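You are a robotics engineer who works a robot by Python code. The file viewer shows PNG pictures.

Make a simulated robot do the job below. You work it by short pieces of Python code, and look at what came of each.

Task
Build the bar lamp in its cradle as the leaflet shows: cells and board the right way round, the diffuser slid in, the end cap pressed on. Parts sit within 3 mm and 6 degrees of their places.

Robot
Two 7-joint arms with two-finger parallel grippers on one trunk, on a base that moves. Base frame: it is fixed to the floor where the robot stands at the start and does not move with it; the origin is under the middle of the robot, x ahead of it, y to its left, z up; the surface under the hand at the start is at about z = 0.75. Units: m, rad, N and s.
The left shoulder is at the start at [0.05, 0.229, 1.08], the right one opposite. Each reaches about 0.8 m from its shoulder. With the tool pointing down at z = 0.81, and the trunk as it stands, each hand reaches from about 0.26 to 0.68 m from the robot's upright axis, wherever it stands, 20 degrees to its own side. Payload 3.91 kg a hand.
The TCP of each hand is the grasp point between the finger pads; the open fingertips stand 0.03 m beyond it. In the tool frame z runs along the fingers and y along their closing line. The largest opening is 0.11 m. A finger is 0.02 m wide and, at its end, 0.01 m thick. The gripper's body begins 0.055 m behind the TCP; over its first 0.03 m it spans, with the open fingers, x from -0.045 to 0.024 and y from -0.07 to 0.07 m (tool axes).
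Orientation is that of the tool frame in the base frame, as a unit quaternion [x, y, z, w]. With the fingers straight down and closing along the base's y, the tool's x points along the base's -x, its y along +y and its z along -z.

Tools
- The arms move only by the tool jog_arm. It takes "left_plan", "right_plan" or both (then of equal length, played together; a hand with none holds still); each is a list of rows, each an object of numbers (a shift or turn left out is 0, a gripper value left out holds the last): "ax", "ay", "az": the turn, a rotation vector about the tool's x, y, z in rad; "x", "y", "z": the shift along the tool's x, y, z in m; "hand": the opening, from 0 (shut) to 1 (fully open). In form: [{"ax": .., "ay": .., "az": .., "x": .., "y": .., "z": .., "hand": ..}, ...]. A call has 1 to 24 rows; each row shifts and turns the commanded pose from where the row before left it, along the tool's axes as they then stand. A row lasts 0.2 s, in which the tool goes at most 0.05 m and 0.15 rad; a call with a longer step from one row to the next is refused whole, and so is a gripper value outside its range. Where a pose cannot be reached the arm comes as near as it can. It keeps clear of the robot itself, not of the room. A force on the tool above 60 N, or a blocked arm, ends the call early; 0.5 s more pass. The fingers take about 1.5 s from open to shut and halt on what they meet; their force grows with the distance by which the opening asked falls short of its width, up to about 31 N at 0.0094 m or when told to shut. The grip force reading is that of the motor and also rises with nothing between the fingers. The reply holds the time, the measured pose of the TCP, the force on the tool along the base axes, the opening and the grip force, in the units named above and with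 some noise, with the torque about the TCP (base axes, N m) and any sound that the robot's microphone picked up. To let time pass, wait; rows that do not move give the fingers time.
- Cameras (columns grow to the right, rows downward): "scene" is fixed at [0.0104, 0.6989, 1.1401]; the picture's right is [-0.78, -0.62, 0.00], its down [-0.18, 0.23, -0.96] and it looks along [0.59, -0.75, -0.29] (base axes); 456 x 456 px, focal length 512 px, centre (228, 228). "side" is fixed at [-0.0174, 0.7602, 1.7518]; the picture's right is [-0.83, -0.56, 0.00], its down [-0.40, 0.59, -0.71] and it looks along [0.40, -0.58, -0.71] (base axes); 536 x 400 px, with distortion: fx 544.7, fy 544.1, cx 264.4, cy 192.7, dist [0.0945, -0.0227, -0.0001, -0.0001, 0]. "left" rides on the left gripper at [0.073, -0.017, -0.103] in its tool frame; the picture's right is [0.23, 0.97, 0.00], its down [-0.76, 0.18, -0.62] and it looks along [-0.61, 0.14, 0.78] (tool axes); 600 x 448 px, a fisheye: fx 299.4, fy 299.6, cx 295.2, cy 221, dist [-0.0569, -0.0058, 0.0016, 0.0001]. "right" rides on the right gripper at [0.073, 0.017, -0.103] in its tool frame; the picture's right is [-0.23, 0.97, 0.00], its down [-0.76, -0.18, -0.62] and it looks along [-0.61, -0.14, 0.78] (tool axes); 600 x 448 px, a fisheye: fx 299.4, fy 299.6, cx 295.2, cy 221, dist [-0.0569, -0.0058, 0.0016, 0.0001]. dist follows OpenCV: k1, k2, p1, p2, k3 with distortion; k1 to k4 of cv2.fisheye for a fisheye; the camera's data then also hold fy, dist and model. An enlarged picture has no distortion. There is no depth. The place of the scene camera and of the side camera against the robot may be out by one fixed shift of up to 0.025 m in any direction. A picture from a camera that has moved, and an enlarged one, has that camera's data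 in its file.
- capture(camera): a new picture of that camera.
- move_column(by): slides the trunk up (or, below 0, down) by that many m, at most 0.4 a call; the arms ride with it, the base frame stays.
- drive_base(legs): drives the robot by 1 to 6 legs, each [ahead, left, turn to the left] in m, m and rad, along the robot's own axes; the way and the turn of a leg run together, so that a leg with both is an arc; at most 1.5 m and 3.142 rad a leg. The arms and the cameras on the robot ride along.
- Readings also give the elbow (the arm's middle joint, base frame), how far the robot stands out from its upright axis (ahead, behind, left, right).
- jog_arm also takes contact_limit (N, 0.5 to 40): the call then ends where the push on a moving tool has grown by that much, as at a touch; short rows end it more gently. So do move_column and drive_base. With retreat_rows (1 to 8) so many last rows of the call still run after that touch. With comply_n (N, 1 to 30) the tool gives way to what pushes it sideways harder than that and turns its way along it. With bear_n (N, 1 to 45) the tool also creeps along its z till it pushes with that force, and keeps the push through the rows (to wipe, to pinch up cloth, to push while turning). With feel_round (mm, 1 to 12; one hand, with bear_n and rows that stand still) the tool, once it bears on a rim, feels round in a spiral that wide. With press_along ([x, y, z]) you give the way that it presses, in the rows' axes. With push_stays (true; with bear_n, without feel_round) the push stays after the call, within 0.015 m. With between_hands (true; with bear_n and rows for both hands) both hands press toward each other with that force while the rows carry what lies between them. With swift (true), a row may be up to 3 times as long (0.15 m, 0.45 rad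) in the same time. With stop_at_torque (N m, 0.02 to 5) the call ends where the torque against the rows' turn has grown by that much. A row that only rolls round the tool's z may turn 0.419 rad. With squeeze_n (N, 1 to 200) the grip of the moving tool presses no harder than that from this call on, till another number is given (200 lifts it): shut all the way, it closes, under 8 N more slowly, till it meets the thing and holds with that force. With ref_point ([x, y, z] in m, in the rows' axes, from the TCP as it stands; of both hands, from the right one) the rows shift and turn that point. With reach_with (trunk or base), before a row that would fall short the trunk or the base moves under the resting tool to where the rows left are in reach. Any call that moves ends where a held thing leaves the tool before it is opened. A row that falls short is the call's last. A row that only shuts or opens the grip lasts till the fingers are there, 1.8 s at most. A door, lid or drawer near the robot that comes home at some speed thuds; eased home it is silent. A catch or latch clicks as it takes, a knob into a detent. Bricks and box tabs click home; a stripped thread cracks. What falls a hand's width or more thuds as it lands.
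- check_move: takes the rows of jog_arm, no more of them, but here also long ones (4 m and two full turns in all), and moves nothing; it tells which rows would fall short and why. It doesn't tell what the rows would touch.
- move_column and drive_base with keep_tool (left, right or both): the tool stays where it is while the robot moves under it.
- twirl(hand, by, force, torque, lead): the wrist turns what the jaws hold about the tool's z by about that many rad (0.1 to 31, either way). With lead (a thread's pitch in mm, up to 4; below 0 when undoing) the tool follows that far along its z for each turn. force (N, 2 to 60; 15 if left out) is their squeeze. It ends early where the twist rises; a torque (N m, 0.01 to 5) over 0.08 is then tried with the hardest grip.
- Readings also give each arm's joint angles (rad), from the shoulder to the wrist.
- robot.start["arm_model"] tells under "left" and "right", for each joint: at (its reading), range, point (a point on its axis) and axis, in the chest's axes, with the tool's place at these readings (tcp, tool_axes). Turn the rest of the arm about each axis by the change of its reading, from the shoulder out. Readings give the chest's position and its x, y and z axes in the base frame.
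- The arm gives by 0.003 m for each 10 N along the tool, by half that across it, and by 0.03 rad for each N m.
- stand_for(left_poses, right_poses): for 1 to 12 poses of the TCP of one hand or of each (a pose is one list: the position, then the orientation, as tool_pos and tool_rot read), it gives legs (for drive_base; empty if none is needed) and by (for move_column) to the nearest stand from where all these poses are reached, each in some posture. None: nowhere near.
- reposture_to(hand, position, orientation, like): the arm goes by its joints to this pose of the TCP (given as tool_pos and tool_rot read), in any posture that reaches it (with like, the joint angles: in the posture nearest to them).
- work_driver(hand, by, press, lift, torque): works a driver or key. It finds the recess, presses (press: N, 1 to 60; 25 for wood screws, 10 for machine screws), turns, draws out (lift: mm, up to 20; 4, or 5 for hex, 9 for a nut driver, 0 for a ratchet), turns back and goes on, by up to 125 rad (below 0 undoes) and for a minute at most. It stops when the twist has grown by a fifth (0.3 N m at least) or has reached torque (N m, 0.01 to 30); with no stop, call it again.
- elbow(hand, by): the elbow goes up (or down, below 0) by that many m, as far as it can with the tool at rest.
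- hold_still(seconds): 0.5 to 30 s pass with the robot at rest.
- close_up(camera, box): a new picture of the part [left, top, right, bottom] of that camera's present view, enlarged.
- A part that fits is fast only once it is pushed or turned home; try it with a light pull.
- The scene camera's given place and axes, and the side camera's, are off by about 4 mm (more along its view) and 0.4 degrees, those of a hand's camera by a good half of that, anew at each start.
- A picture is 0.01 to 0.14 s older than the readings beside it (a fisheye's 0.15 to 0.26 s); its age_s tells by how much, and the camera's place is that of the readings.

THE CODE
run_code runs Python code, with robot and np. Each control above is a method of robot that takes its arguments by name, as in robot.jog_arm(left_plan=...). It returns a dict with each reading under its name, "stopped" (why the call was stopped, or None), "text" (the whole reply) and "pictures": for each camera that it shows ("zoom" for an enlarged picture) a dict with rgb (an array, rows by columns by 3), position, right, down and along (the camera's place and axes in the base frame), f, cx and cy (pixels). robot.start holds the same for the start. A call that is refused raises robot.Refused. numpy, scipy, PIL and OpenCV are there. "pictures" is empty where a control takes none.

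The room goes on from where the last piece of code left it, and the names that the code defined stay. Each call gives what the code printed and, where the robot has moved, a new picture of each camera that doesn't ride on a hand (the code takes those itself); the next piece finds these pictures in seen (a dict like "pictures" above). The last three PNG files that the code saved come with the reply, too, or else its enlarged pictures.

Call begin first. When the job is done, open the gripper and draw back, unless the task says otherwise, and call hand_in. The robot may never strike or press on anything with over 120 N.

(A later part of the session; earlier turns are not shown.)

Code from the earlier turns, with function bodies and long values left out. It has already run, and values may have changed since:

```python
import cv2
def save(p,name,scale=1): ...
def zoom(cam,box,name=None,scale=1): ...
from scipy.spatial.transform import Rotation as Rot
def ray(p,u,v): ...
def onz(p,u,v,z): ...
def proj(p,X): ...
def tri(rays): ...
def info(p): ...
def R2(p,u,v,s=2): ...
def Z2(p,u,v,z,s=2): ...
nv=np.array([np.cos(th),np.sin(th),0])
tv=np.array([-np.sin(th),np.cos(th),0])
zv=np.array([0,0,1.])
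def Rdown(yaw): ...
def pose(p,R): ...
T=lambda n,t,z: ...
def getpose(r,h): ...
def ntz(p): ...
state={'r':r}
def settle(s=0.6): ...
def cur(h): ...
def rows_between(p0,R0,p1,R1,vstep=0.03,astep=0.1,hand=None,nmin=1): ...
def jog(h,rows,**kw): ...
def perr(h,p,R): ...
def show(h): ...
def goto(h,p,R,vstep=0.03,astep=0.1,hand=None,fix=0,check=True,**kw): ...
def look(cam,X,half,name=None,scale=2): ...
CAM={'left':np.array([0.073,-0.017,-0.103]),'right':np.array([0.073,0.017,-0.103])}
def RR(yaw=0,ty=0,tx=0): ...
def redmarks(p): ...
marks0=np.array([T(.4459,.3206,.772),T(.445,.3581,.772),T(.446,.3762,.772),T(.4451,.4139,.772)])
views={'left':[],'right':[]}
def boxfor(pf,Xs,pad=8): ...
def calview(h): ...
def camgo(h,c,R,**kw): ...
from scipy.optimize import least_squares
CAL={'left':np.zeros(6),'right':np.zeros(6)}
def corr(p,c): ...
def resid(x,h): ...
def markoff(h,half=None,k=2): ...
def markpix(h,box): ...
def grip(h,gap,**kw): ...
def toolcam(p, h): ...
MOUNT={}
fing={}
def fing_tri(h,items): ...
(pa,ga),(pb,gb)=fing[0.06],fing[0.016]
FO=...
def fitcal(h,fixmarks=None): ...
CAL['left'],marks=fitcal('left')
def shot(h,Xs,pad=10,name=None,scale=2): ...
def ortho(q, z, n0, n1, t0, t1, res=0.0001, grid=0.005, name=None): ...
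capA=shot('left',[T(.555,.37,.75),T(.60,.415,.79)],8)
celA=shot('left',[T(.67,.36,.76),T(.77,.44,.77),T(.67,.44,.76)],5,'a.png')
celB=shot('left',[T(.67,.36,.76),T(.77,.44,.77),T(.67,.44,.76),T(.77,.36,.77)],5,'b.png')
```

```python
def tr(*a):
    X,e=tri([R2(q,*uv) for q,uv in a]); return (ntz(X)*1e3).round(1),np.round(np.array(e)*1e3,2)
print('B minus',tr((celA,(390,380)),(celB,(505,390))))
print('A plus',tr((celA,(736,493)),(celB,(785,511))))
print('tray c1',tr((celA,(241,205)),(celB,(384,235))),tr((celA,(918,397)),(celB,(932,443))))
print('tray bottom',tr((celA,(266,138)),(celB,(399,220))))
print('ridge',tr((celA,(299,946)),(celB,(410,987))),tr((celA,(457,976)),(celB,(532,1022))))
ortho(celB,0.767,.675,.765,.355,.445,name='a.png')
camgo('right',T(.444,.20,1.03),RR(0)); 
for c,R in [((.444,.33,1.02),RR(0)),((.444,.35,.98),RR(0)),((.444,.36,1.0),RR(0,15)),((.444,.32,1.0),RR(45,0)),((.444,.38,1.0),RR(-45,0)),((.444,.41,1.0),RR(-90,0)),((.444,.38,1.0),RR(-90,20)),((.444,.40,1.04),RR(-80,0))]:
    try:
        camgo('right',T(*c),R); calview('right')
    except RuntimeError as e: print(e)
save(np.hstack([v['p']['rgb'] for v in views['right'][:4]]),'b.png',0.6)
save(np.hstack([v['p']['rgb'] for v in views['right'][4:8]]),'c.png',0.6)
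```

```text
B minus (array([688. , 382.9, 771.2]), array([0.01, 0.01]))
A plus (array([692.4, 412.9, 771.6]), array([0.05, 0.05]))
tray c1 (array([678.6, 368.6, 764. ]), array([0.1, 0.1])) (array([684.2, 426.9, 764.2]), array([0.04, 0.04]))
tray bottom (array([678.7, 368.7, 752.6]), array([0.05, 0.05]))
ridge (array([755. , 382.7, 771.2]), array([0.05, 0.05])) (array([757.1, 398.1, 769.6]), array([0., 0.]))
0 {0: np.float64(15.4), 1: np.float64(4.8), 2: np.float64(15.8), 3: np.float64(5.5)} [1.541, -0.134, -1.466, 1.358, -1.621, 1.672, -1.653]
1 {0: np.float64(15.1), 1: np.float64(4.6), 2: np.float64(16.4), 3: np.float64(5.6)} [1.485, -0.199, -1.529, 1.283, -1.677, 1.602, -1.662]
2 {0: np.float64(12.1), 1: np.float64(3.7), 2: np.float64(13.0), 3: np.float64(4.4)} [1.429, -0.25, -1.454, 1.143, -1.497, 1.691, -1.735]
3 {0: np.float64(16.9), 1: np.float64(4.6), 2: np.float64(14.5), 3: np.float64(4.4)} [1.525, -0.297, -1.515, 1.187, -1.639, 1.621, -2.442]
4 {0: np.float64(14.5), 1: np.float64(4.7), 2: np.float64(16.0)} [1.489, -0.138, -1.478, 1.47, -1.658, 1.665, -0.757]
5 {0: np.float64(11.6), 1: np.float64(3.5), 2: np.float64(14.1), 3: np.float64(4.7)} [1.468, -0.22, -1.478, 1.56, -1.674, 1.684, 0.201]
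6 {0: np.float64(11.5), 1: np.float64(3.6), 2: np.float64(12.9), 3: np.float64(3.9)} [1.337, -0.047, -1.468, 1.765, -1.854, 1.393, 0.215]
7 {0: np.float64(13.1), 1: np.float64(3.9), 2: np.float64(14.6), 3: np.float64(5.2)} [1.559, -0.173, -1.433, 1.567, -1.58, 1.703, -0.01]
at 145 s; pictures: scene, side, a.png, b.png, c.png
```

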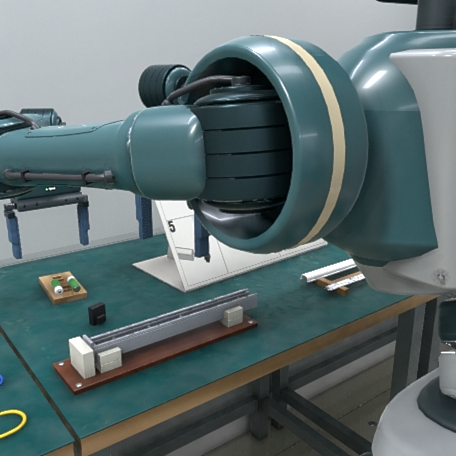

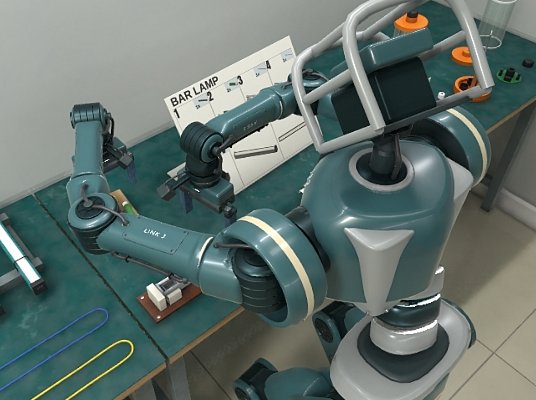

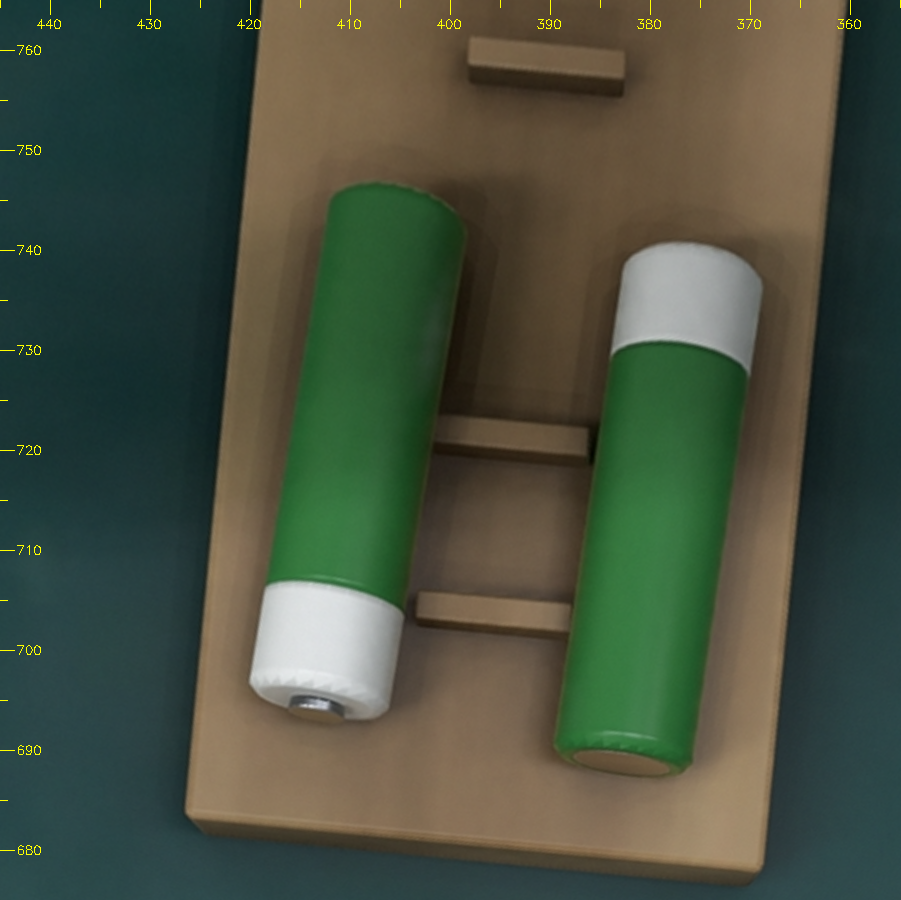

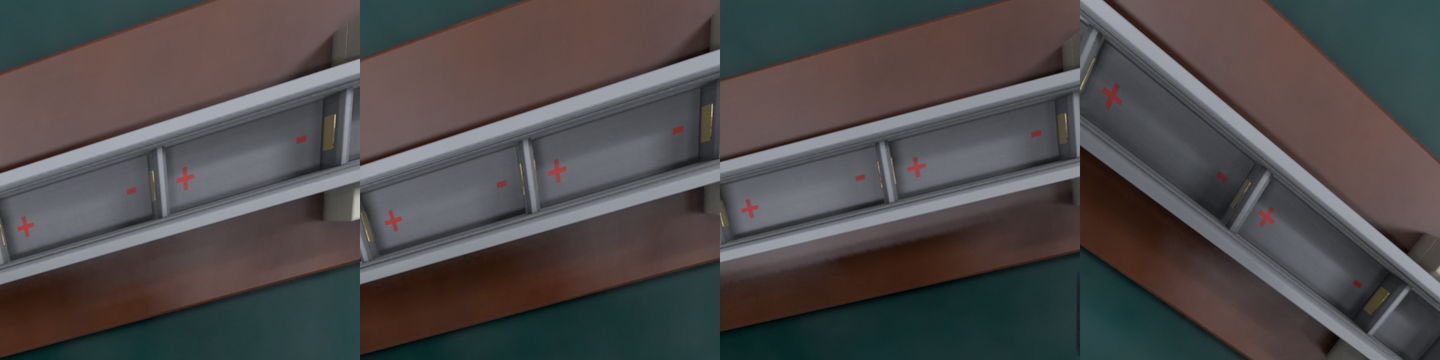

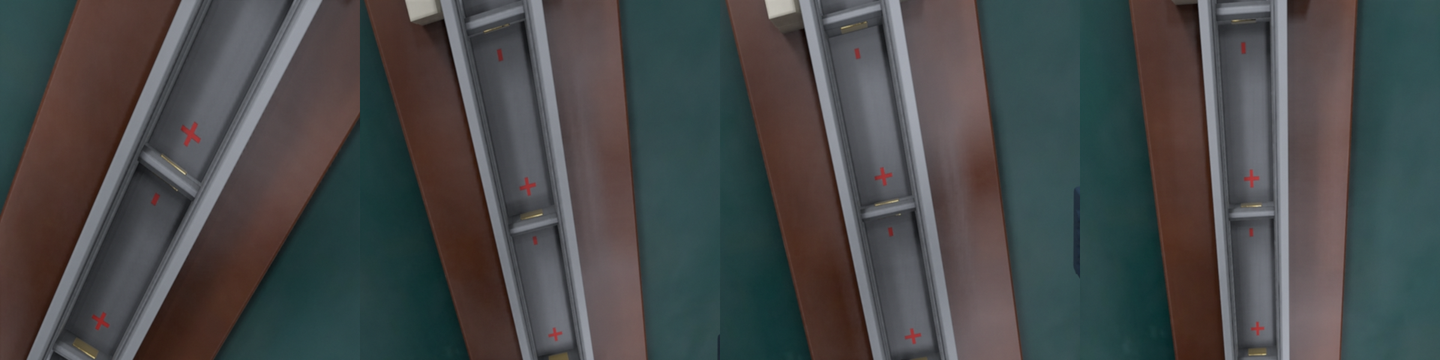

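```python
goto('right',T(.46,.10,.92),RR(0))
fingR={}
for g in (0.06,0.016):
    grip('right',g); settle(); print(state['r']['right_finger_gap'])
    fingR[g]=(zoom('right',[220,100,380,260]),state['r']['right_finger_gap'])
save(fingR[0.06][0],'a.png',2); save(fingR[0.016][0],'b.png',2)
grip('right',0.11)
```

```text
0.0597
0.0162
at 154 s; pictures: scene, side, a.png, b.png
```

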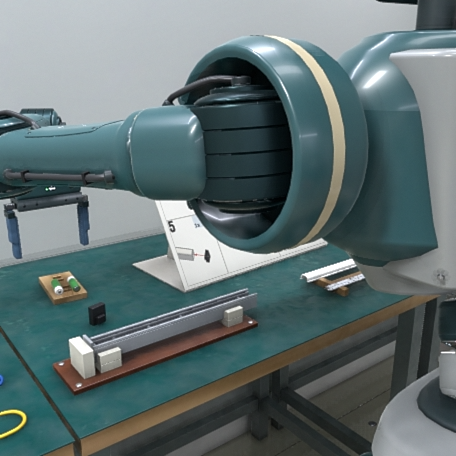

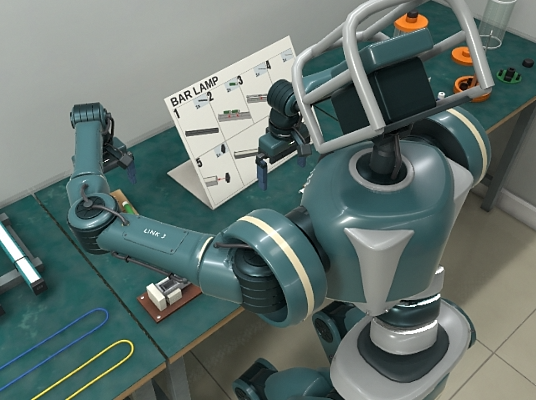

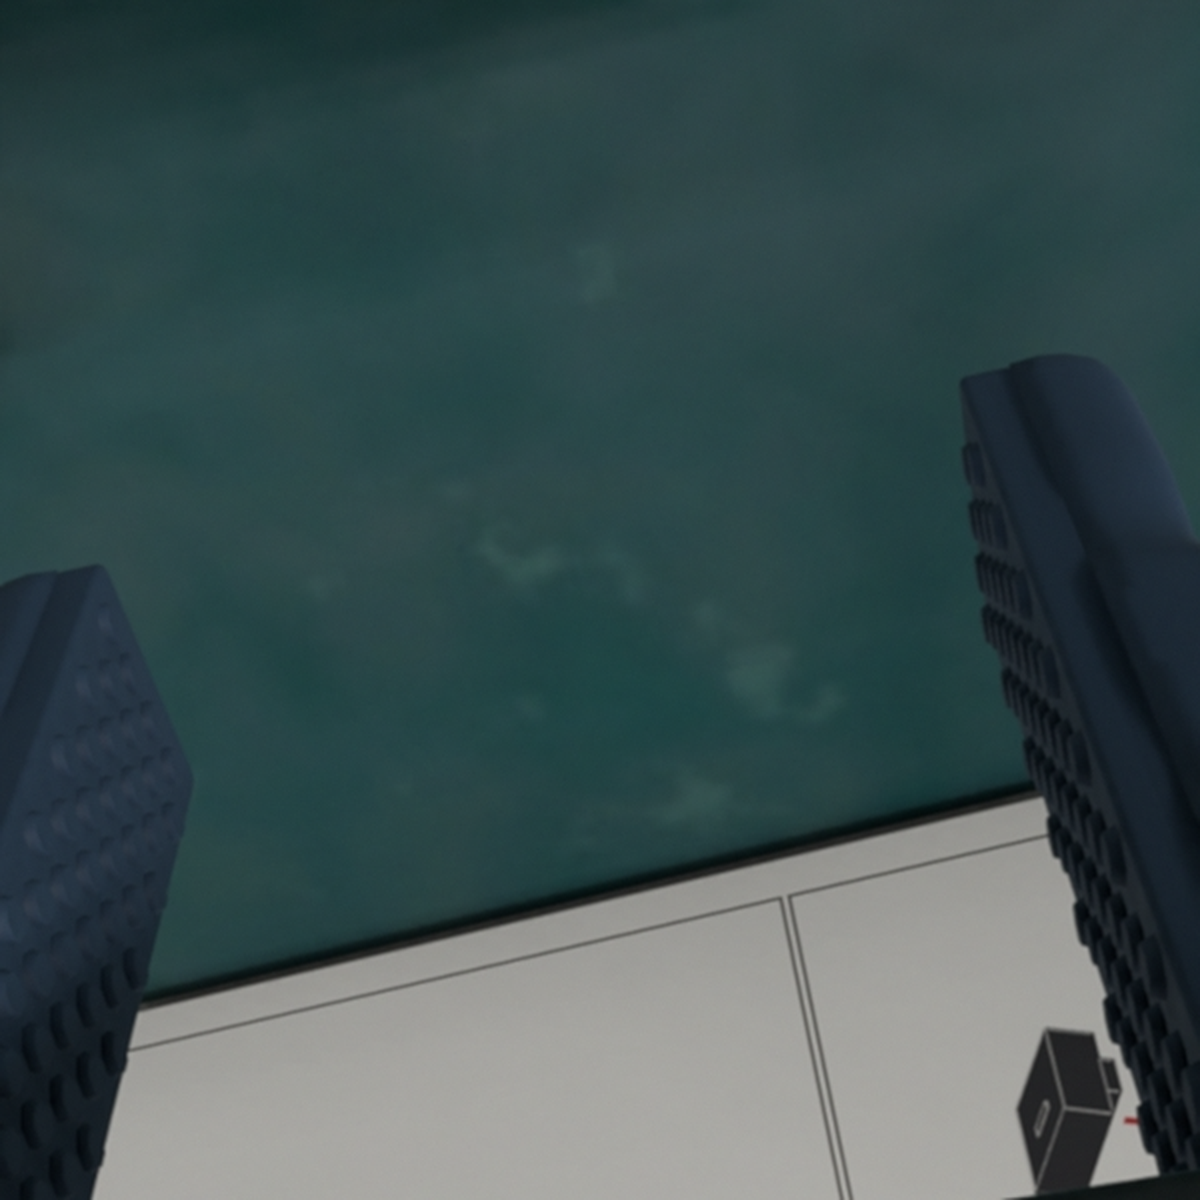

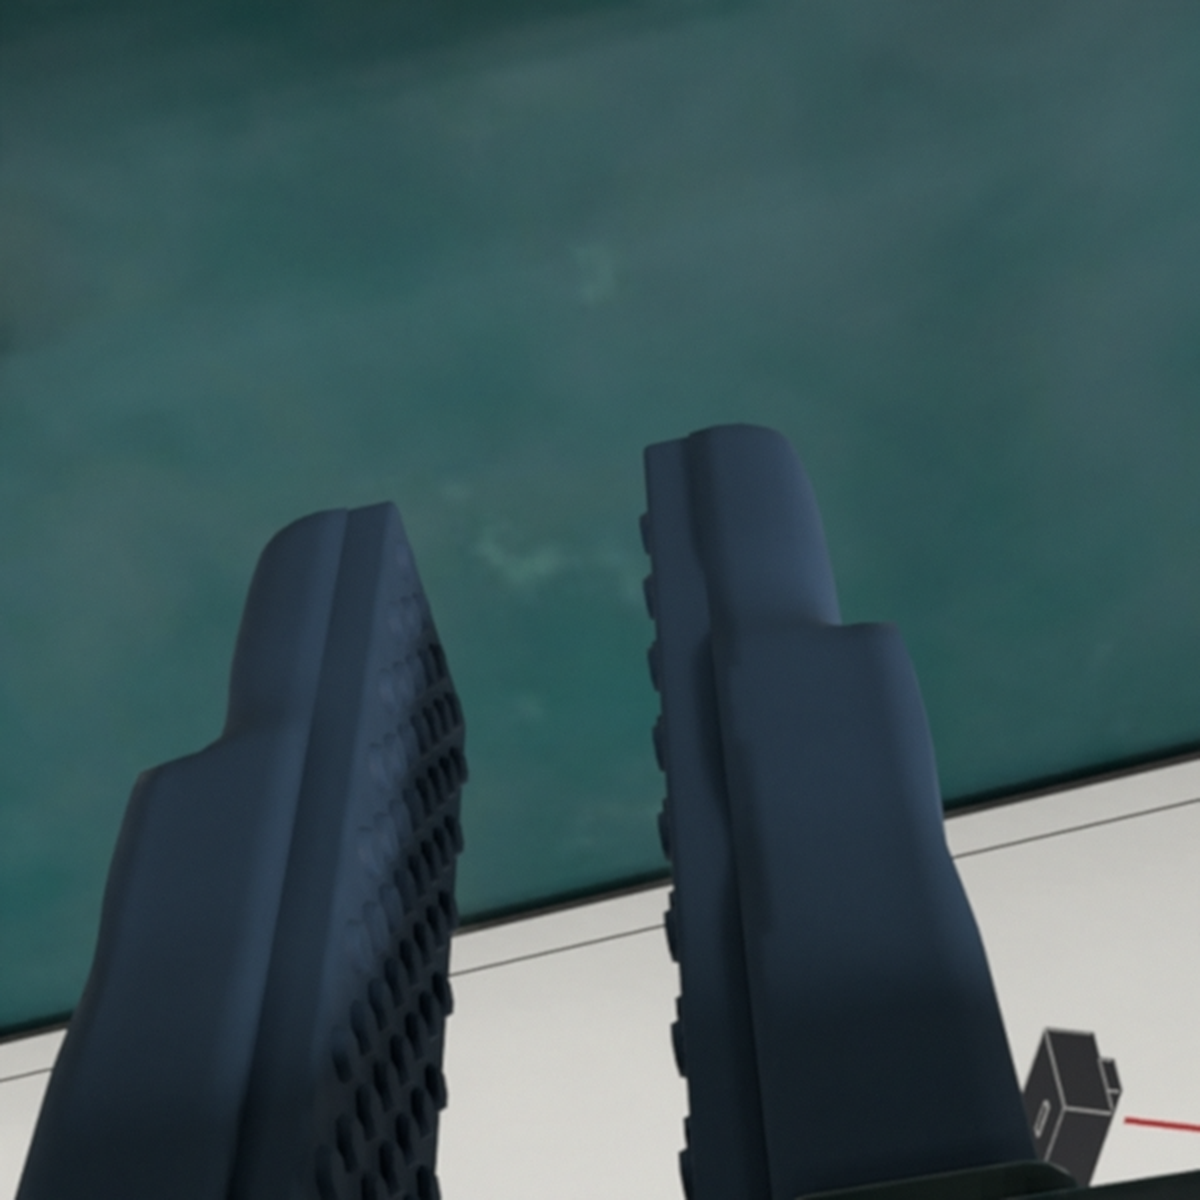

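```python
(pa2,ga2),(pb2,gb2)=fingR[0.06],fingR[0.016]
FO['right']=[(pa2,ga2,1,1,(961,380)),(pb2,gb2,1,1,(645,447)),(pa2,ga2,-1,1,(102,564)),(pb2,gb2,-1,1,(392,501)),(pa2,ga2,-1,-1,(195,778))]
v=views['right'][0]; tp,tR=v['tool']; print((tR.inv().as_matrix()@np.stack([v['p']['right'],v['p']['down'],v['p']['along']],1)).T, MOUNT['right'][1].T)
_=fitcal('right')
CAL['right'],mk2=fitcal('right',marks)
R=RR(70,-30)
goto('right',T(.46,.10,.90),R); show('right')
goto('right',T(.47,.11,.83),R); show('right')
mouthA=shot('right',[T(.428,.17,.77),T(.46,.17,.80),T(.46,.17,.77),T(.428,.17,.80)],8,'a.png')
print(ntz(mouthA['position']))
save(robot.capture(camera='right')['pictures']['right'],'b.png')
```

```text
[[-0.2274  0.9737 -0.0011]
 [-0.7604 -0.1784 -0.6244]
 [-0.6082 -0.1412  0.7811]] [[-0.2272  0.9738 -0.0005]
 [-0.7615 -0.1779 -0.6233]
 [-0.6071 -0.1413  0.782 ]]
cal [ 1.25 -0.75  2.24 -1.8  -2.57 -1.95] [0.31 0.47 0.68 2.78 2.12 2.03] 
marks [[0.4434 0.3183 0.7678]
 [0.4422 0.3567 0.7678]
 [0.4432 0.3753 0.7676]
 [0.4421 0.4138 0.7673]] [0.3  0.41 1.87] finger [ 9.71  1.06 29.84] chi 0.69
[[ 0.  -0.5  1.4  0.  -1.2 -0.1  0.4 -0. ]
 [ 0.7 -1.1 -0.7  0.6  0.5  0.1  0.4 -0.6]
 [ 0.8  0.1  0.4 -0.9 -0.7 -0.6  0.5  0.4]]
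cal [ 0.85 -1.37  2.57 -7.73 -0.34  1.19] [0.29 0.43 0.57 2.43 1.97 1.62] 
marks [[0.4445 0.3191 0.7749]
 [0.4434 0.3563 0.7749]
 [0.4444 0.3743 0.7747]
 [0.4433 0.4115 0.7748]] [0.15 0.16 0.25] finger [ 9.61  0.94 29.36] chi 0.89
[[-0.1 -0.5  1.4  0.4 -1.1  0.5  1.4  0.5]
 [ 0.9 -1.4 -1.3  0.3 -0.  -1.2 -0.1 -1.2]
 [ 0.7  1.2  0.8 -0.7 -0.4 -0.8  0.6 -0.7]]
right ntz [0.4588 0.098  0.8989] rot vs down [ -0.01 -29.7   70.06] gap 0.1096 gf 0.0 F [-0.2  0.   0.1] q [1.292, 0.932, -1.361, 2.381, -1.806, 1.171, -2.922]
right ntz [0.4713 0.1117 0.8298] rot vs down [ -0.15 -30.17  70.15] gap 0.1096 gf 0.0 F [ 0.2 -0.1 -0.9] q [1.141, 0.871, -1.463, 2.279, -2.023, 1.061, -2.948]
[0.4149 0.0124 0.8772]
at 160 s; pictures: scene, side, a.png, b.png
```

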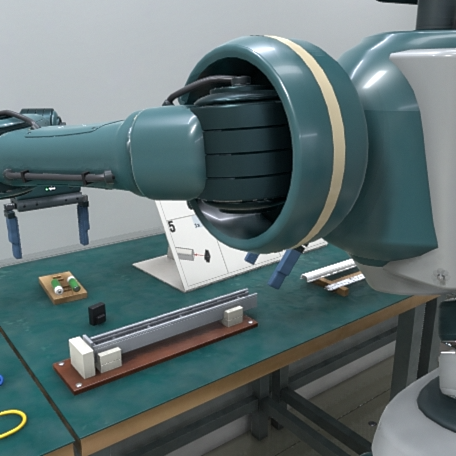

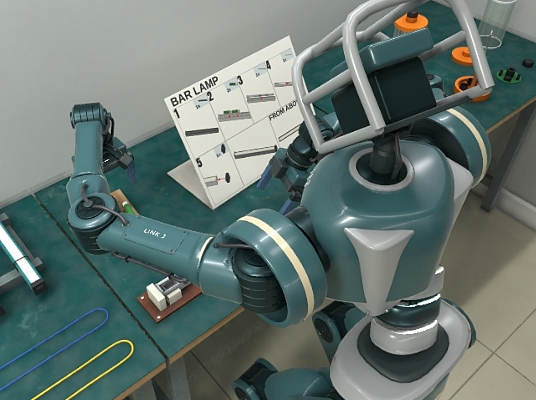

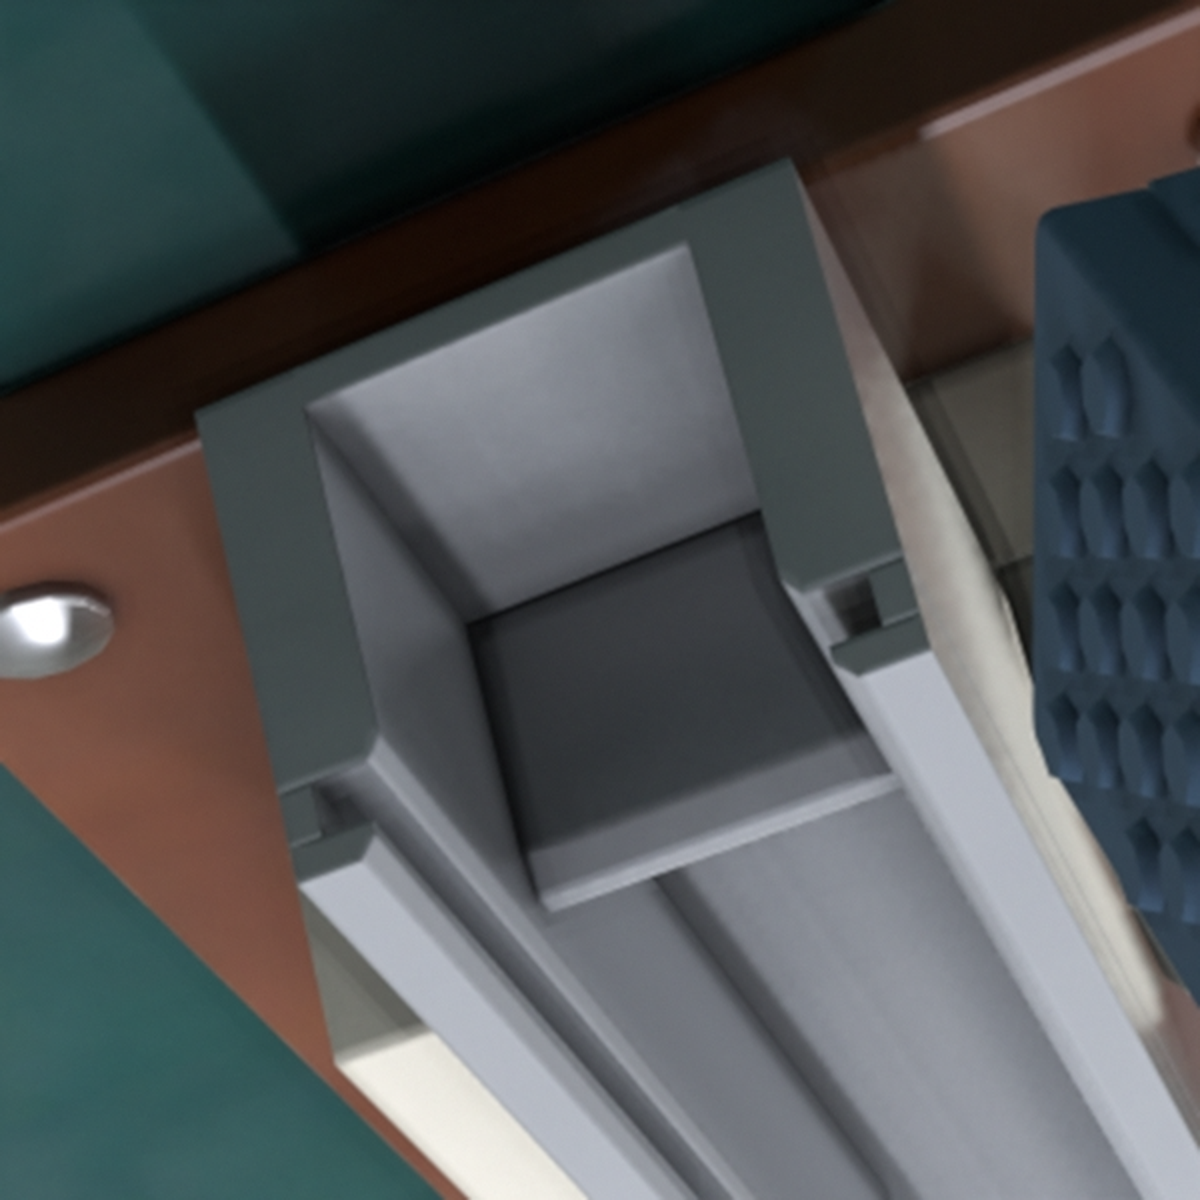

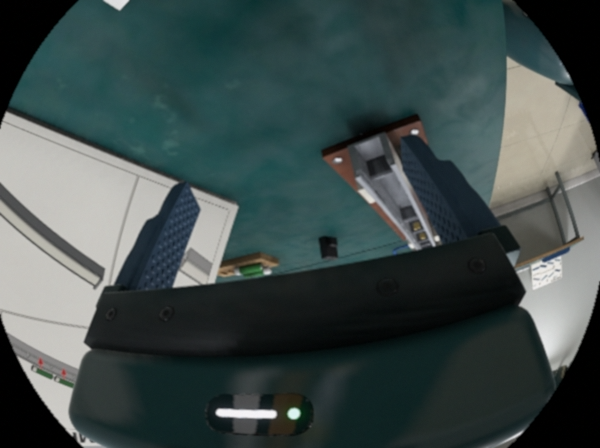

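```python
goto('right',T(.46,.10,.89),RR(70,-10))
camgo('right',T(.444,.15,.975),RR(0,10)); show('right')
mouthB=shot('right',[T(.428,.165,.77),T(.46,.165,.80),T(.46,.20,.77),T(.428,.20,.80)],8,'a.png')
camgo('right',T(.38,.12,.975),RR(20,0)); show('right')
mouthC=shot('right',[T(.428,.165,.77),T(.46,.165,.80),T(.46,.20,.77),T(.428,.20,.80)],8,'b.png')
```

```text
Traceback (most recent call last):
  File "code25", line 3, in <module>
    camgo('right',T(.444,.15,.975),RR(0,10)); show('right')
    ~~~~~^^^^^^^^^^^^^^^^^^^^^^^^^^^^^^^^^^^
  File "code14", line 21, in camgo
    p=c-R.apply(CAM[h]); assert p[2]>0.865,p
                                ^^^^^^^^^^
AssertionError: [0.5155 0.0023 0.8609]
at 162 s; pictures: scene, side
```

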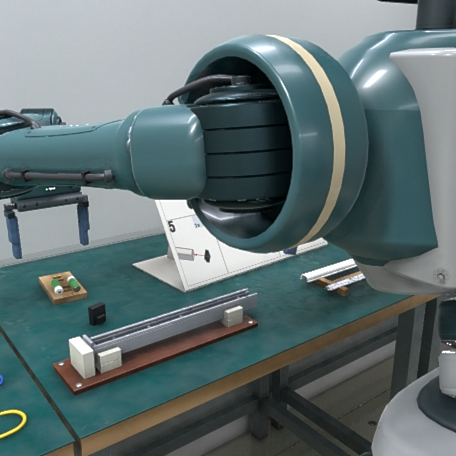

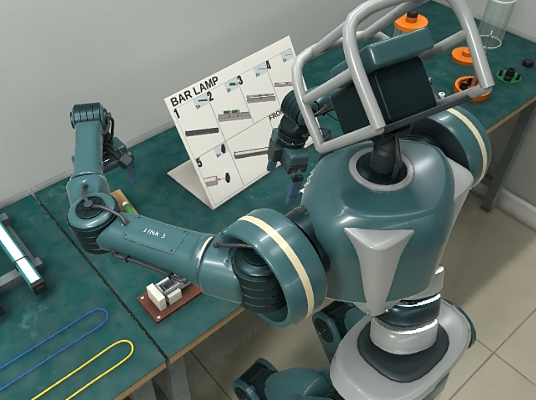

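```python
camgo('right',T(.444,.15,.985),RR(0,10)); show('right')
mouthB=shot('right',[T(.428,.165,.77),T(.46,.165,.80),T(.46,.20,.77),T(.428,.20,.80)],8,'a.png')
camgo('right',T(.36,.12,.975),RR(20,0)); show('right')
mouthC=shot('right',[T(.428,.165,.77),T(.46,.165,.80),T(.46,.20,.77),T(.428,.20,.80)],8,'b.png')
```

```text
right ntz [0.4975 0.1343 0.8697] rot vs down [0.02 9.84 0.17] gap 0.1096 gf 0.0 F [-0.5 -0.5 -0.4] q [1.395, 0.431, -1.461, 1.826, -1.546, 1.676, -1.745]
right ntz [0.4347 0.1281 0.8726] rot vs down [ 0.01  0.11 19.74] gap 0.1096 gf 0.0 F [-0.1  0.6 -0.2] q [1.407, 0.482, -1.499, 2.176, -1.689, 1.651, -1.799]
at 169 s; pictures: scene, side, a.png, b.png
```

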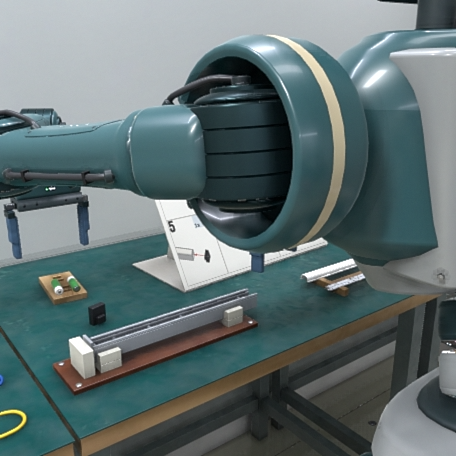

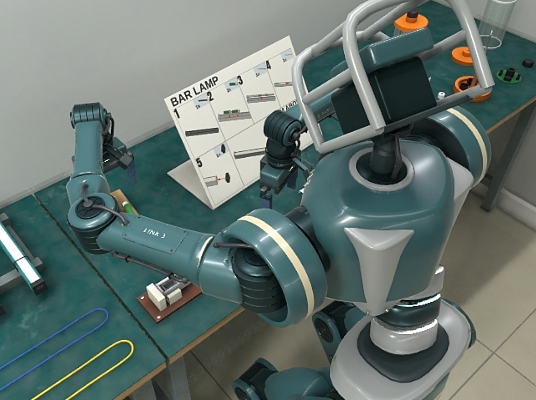

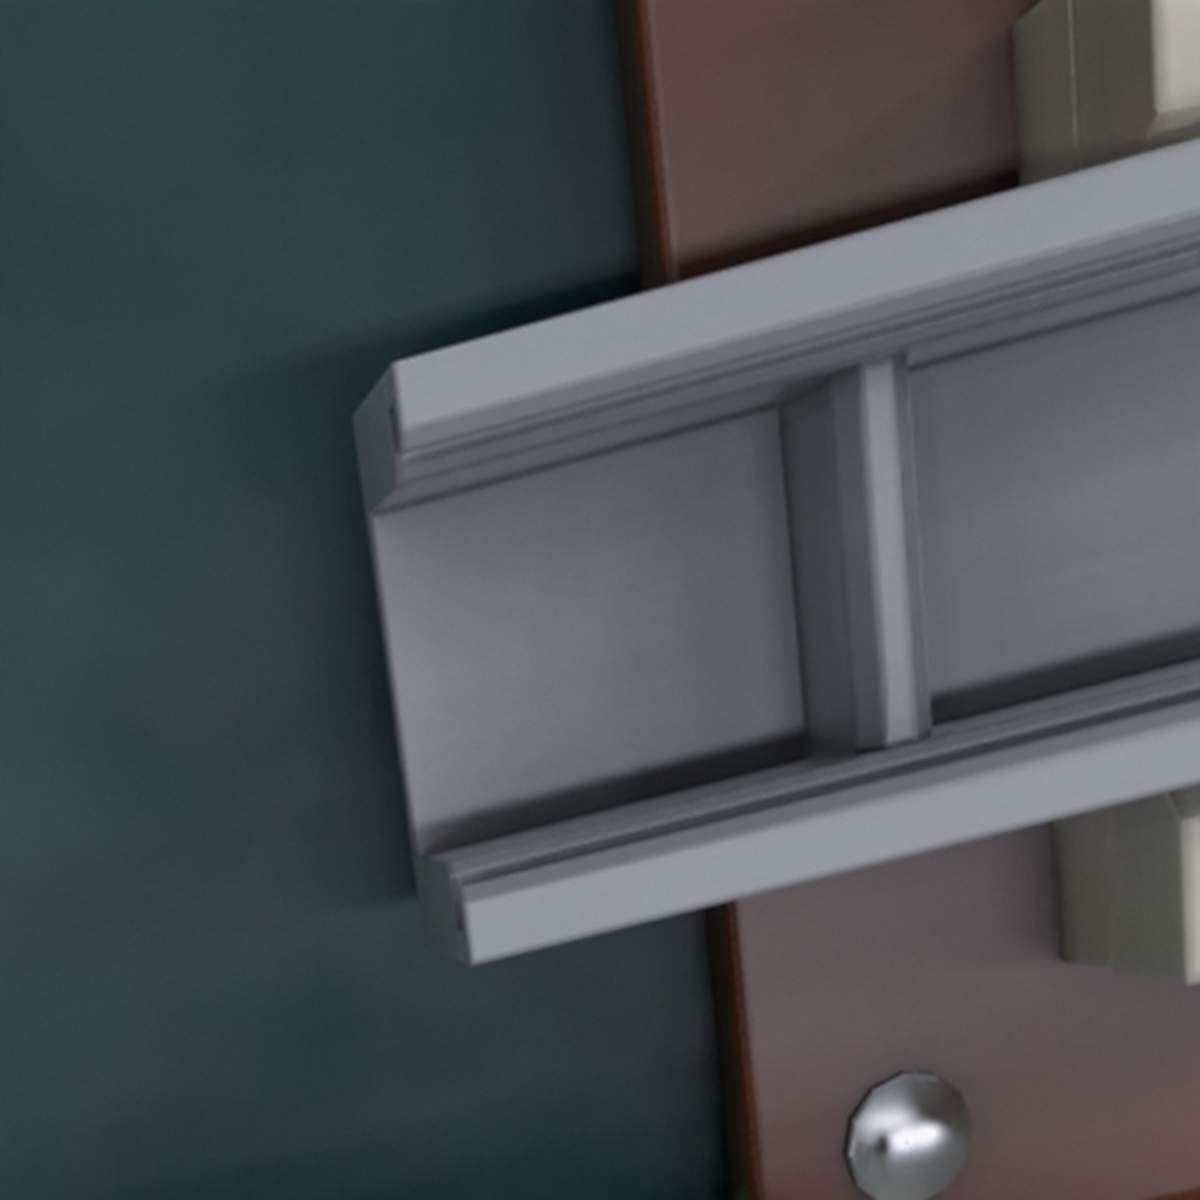

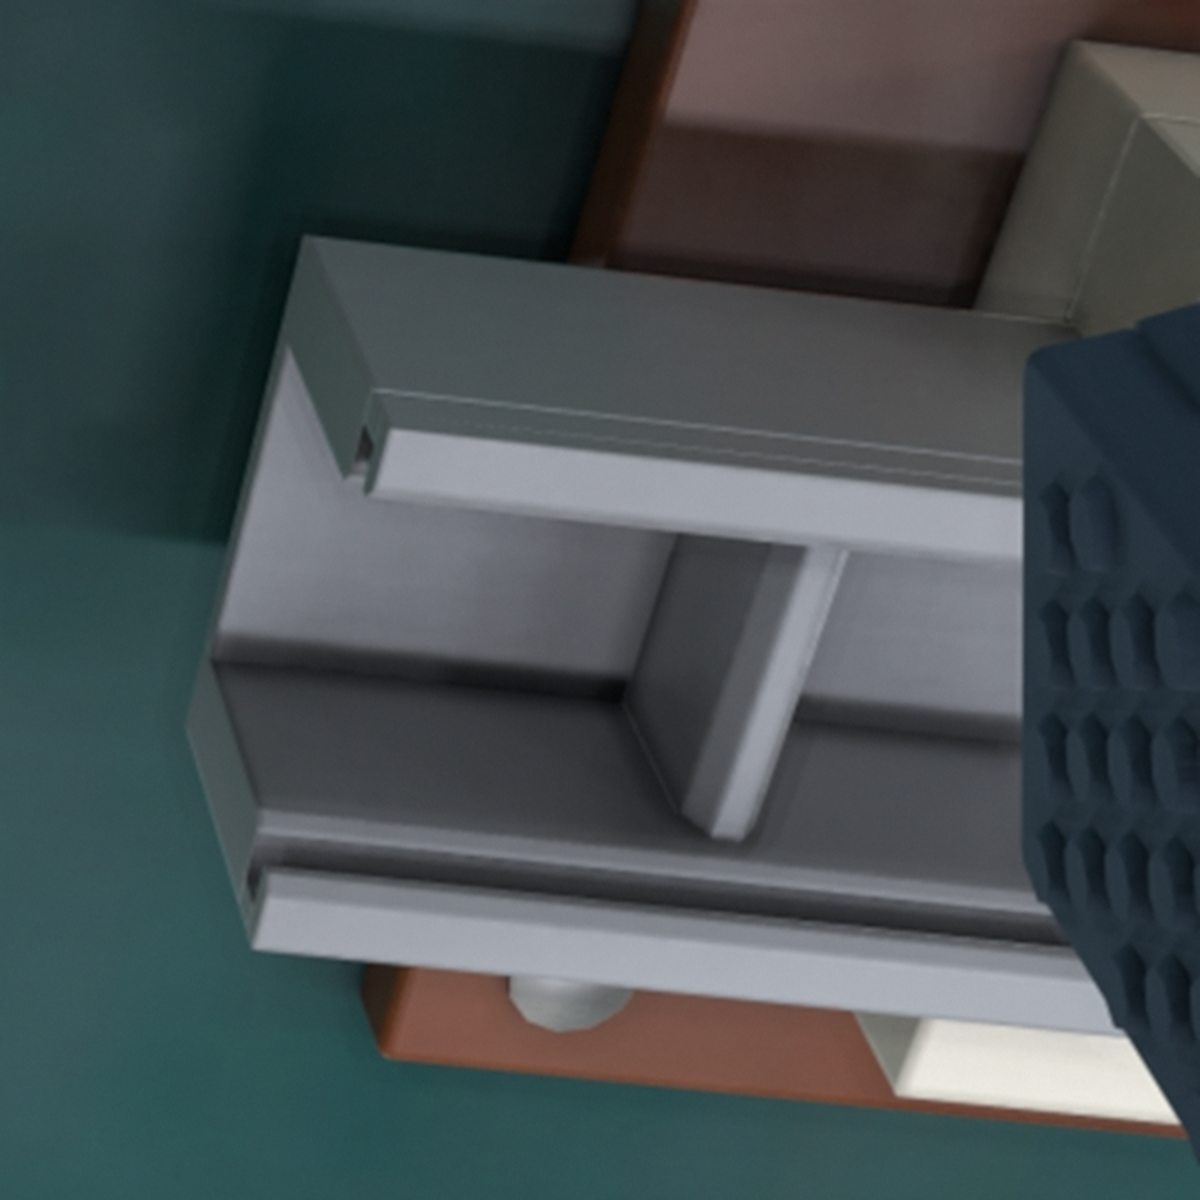

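```python
A_,B_,C_=mouthA,mouthB,mouthC
print('near top',tr((A_,(930,651)),(B_,(396,361)),(C_,(387,428))))
print('far top',tr((A_,(299,883)),(B_,(472,965)),(C_,(251,947))))
print('near bottom',tr((A_,(791,157)),(B_,(353,414)),(C_,(304,236))))
print('far bottom',tr((A_,(195,412)),(C_,(187,724))))
print('near floor',tr((A_,(686,243)),(B_,(372,513)),(C_,(288,346))))
print('far floor',tr((A_,(307,408)),(B_,(418,857)),(C_,(214,660))))
print('rib top far',tr((A_,(545,905)),(B_,(888,744)),(C_,(714,837))))
def planeview(q,O,ex,ey,xr,yr,res=0.00005,grid=0.002,name=None,gain=1.0):
    xs=np.arange(xr[0],xr[1],res*np.sign(xr[1]-xr[0])); ys=np.arange(yr[0],yr[1],res*np.sign(yr[1]-yr[0]))
    XX,YY=np.meshgrid(xs,ys); X=O+XX[...,None]*ex+YY[...,None]*ey
    uv=proj(q,X.reshape(-1,3)).reshape(len(ys),len(xs),2).astype(np.float32)
    im=cv2.remap(q['rgb'],uv[...,0],uv[...,1],cv2.INTER_CUBIC)
    if gain!=1: im=(255*(im/255.)**(1/gain)).astype(np.uint8)
    for x in np.arange(np.ceil(min(xr)/grid)*grid,max(xr),grid):
        c=int(round(abs(x-xr[0])/res)); cv2.line(im,(c,0),(c,10),(255,255,0),1); cv2.putText(im,'%d'%round(x*1e3),(c-12,24),0,0.38,(255,255,0),1)
    for y in np.arange(np.ceil(min(yr)/grid)*grid,max(yr),grid):
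        c=int(round(abs(y-yr[0])/res)); cv2.line(im,(0,c),(10,c),(255,255,0),1); cv2.putText(im,'%d'%round(y*1e3),(12,c+4),0,0.38,(255,255,0),1)
    if name: save(im,name)
    return im
tm=tr((A_,(930,651)),(B_,(396,361)),(C_,(387,428)))[0][1]*1e-3
planeview(A_,T(0,tm,0),nv,zv,(.426,.464),(.802,.766),res=0.00004,name='a.png')
```

```text
near top (array([430.1, 173.2, 791. ]), array([0.04, 0.69, 0.71]))
far top (array([457.5, 173.1, 791.1]), array([0.09, 0.63, 0.65]))
near bottom (array([430.2, 173.2, 766.3]), array([0.09, 0.6 , 0.63]))
far bottom (array([457.5, 172.6, 766.8]), array([0.16, 0.16]))
near floor (array([435.2, 173.3, 768.2]), array([0.08, 0.64, 0.65]))
far floor (array([452.6, 173.3, 768.5]), array([0.14, 0.54, 0.59]))
rib top far (array([452.3, 197.2, 784.1]), array([0.1 , 0.45, 0.47]))
at 169 s; pictures: a.png
```

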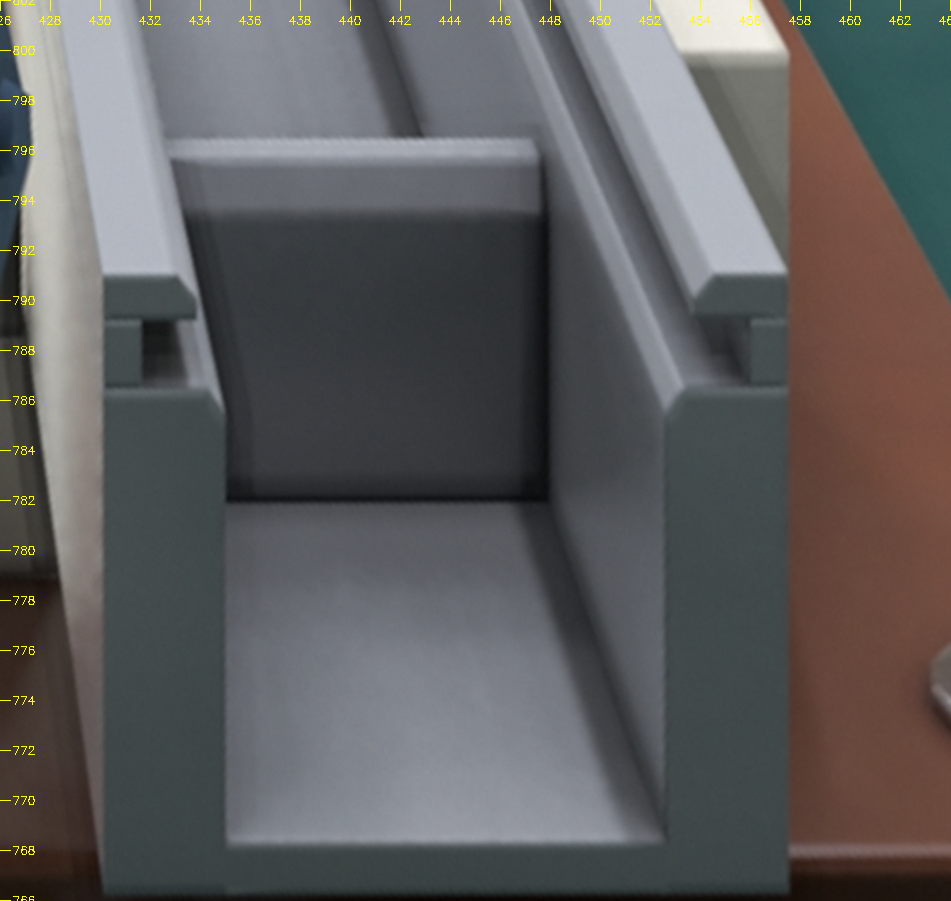

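```python
def camtool(h):
    # tool pose as derived from the hand camera's reported place
    p=robot.capture(camera=h)['pictures'][h]
    M=np.stack([p['right'],p['down'],p['along']],1)
    R=Rot.from_matrix(M@MOUNT[h][1].T)
    return p['position']-R.apply(MOUNT[h][0]),R
def move(h,d,step=0.01,**kw):
    # relative shift given in n,t,z
    p0,R0=cur(h); rows=rows_between(p0,R0,p0+T(*d),R0,vstep=step)
    return jog(h,rows,**kw)
def touchdown(h,maxd,lim=2.0,step=0.002):
    r=move(h,(0,0,-maxd),step=max(step,maxd/24),contact_limit=lim)
    settle(); print('touch',ntz(cur(h)[0]),ntz(camtool(h)[0]),state['r'][h+'_wrist_force'])
grip('right',0.02)
goto('right',T(.43,.085,.87),RR(0)); goto('right',T(.43,.085,.797),RR(0)); show('right')
touchdown('right',0.03); move('right',(0,0,0.008)); settle(); touchdown('right',0.014)
move('right',(0,0,0.10),step=0.03)
grip('left',0.02)
goto('left',T(.60,.47,.87),RR(0)); goto('left',T(.60,.47,.797),RR(0)); show('left')
touchdown('left',0.03); move('left',(0,0,0.008)); settle(); touchdown('left',0.014)
move('left',(0,0,0.10),step=0.03); settle()
```

```text
right ntz [0.4309 0.0854 0.7975] rot vs down [ 0.11  0.01 -0.  ] gap 0.0204 gf 0.1 F [ 1.  -0.6  0.5] q [1.244, 0.641, -1.607, 2.211, -1.918, 1.541, -1.559]
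STOPPED: stopped in row 11 (right hand): the force on the tool changed by as much as was asked; the commanded pose now lies on the row's line, as far along as the tool got
touch [0.4297 0.0853 0.7803] [0.4283 0.0856 0.7772] [0.8, 0.3, 0.8]
STOPPED: stopped in row 7 (right hand): the force on the tool changed by as much as was asked; the commanded pose now lies on the row's line, as far along as the tool got
touch [0.4309 0.0843 0.7808] [0.4298 0.0839 0.7783] [-0.2, 0.4, 0.6]
left ntz [0.5985 0.4696 0.7991] rot vs down [ 0.14 -0.21 -0.01] gap 0.0204 gf 0.0 F [-0.2  0.6 -0.8] q [1.279, 0.934, -1.457, 1.653, -1.756, 1.463, -2.426]
STOPPED: stopped in row 11 (left hand): the force on the tool changed by as much as was asked; the commanded pose now lies on the row's line, as far along as the tool got
touch [0.5985 0.4697 0.779 ] [0.5996 0.4688 0.78  ] [-0.2, -0.3, 0.8]
STOPPED: stopped in row 7 (left hand): the force on the tool changed by as much as was asked; the commanded pose now lies on the row's line, as far along as the tool got
touch [0.6    0.4686 0.7807] [0.5999 0.4686 0.78  ] [-0.5, 0.8, 0.8]
at 196 s; pictures: scene, side
```

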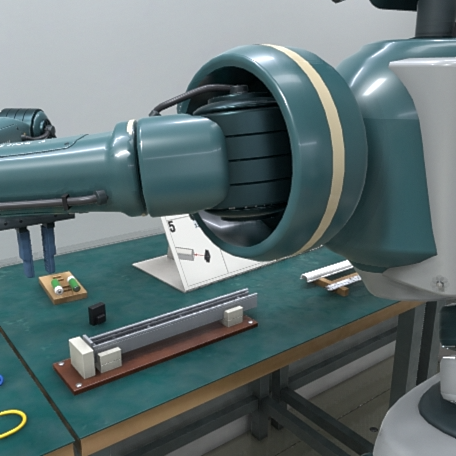

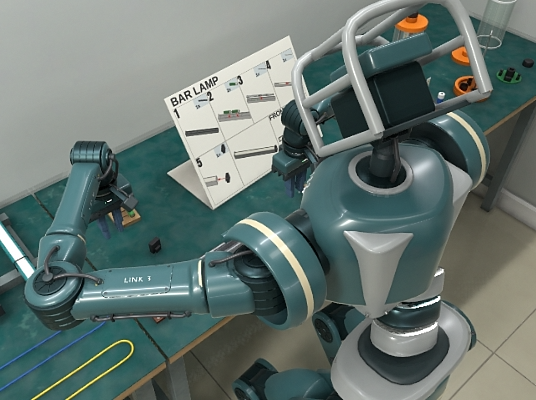

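```python
for h in ('left','right'):
    print(h)
    for v in views[h]:
        tp,tR=v['tool']; M=np.stack([v['p']['right'],v['p']['down'],v['p']['along']],1)
        Rc=Rot.from_matrix(M@MOUNT[h][1].T); pc=v['p']['position']-Rc.apply(MOUNT[h][0])
        print((ntz(pc-tp)*1e3).round(1),(tR.inv().apply(pc-tp)*1e3).round(1),((tR.inv()*Rc).as_rotvec()*1e3).round(1))
```

```text
left
[-0.1  0.8  0.2] [ 0.1  0.8 -0.2] [-0.6 -1.7  1. ]
[1.2 0.6 0.1] [-1.2  0.6 -0.1] [0.4 0.3 0.3]
[ 0.9 -1.   0.6] [-0.6 -1.  -0.8] [ 2.5 -0.1 -1.6]
[-0.8  0.8  0.8] [ 1.3  0.2 -0.6] [1.  0.7 2.6]
[0.9 0.7 1. ] [-1.1 -0.1 -1. ] [ 0.5 -0.9 -1.3]
[ 1.5  0.  -0.3] [-0.  -1.5  0.3] [ 0.3  0.9 -1.6]
[ 1.   0.3 -1.3] [-0.3 -1.   1.3] [-0.2  0.4  2.5]
[ 1.1 -1.2 -0.1] [ 1.1 -1.1  0.6] [-0.1  1.6  0.6]
[ 0.7  0.4 -0.4] [-0.4 -0.7  0.4] [-3.  -1.8  0.2]
[-0.3  1.2 -1. ] [-1.3  0.3  0.8] [ 0.5  0.7 -1. ]
[ 0.4  1.2 -0.1] [-1.1  0.6  0.2] [-4.   0.3 -1.7]
[ 0.   0.4 -1. ] [-0.4  0.4  1. ] [ 2.7 -0.3  0. ]
right
[ 0.2 -1.4 -2.2] [-0.2 -1.4  2.2] [-0.3 -1.5  0.3]
[-0.8  2.  -1.8] [0.8 2.  1.8] [ 0.  -3.2 -0.7]
[-1.6  2.2 -2.1] [1.  2.2 2.5] [-2.5  1.3 -2.1]
[-0.4  0.6 -0.5] [-0.1  0.7  0.5] [ 1.2 -1.2  0. ]
[0.4 0.6 0. ] [ 0.1  0.8 -0. ] [-0.8  0.5  1.3]
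[-0.3  1.9 -0. ] [ 1.9 -0.3  0. ] [-0.8 -2.   0.1]
[-1.5  0.5 -1. ] [ 0.1 -1.5  1.1] [2.  0.3 2.6]
[-1.2  1.  -0. ] [ 1.2 -1.   0. ] [ 1.5 -0.1  0.5]
at 196 s; pictures: none, as the robot has not moved
```

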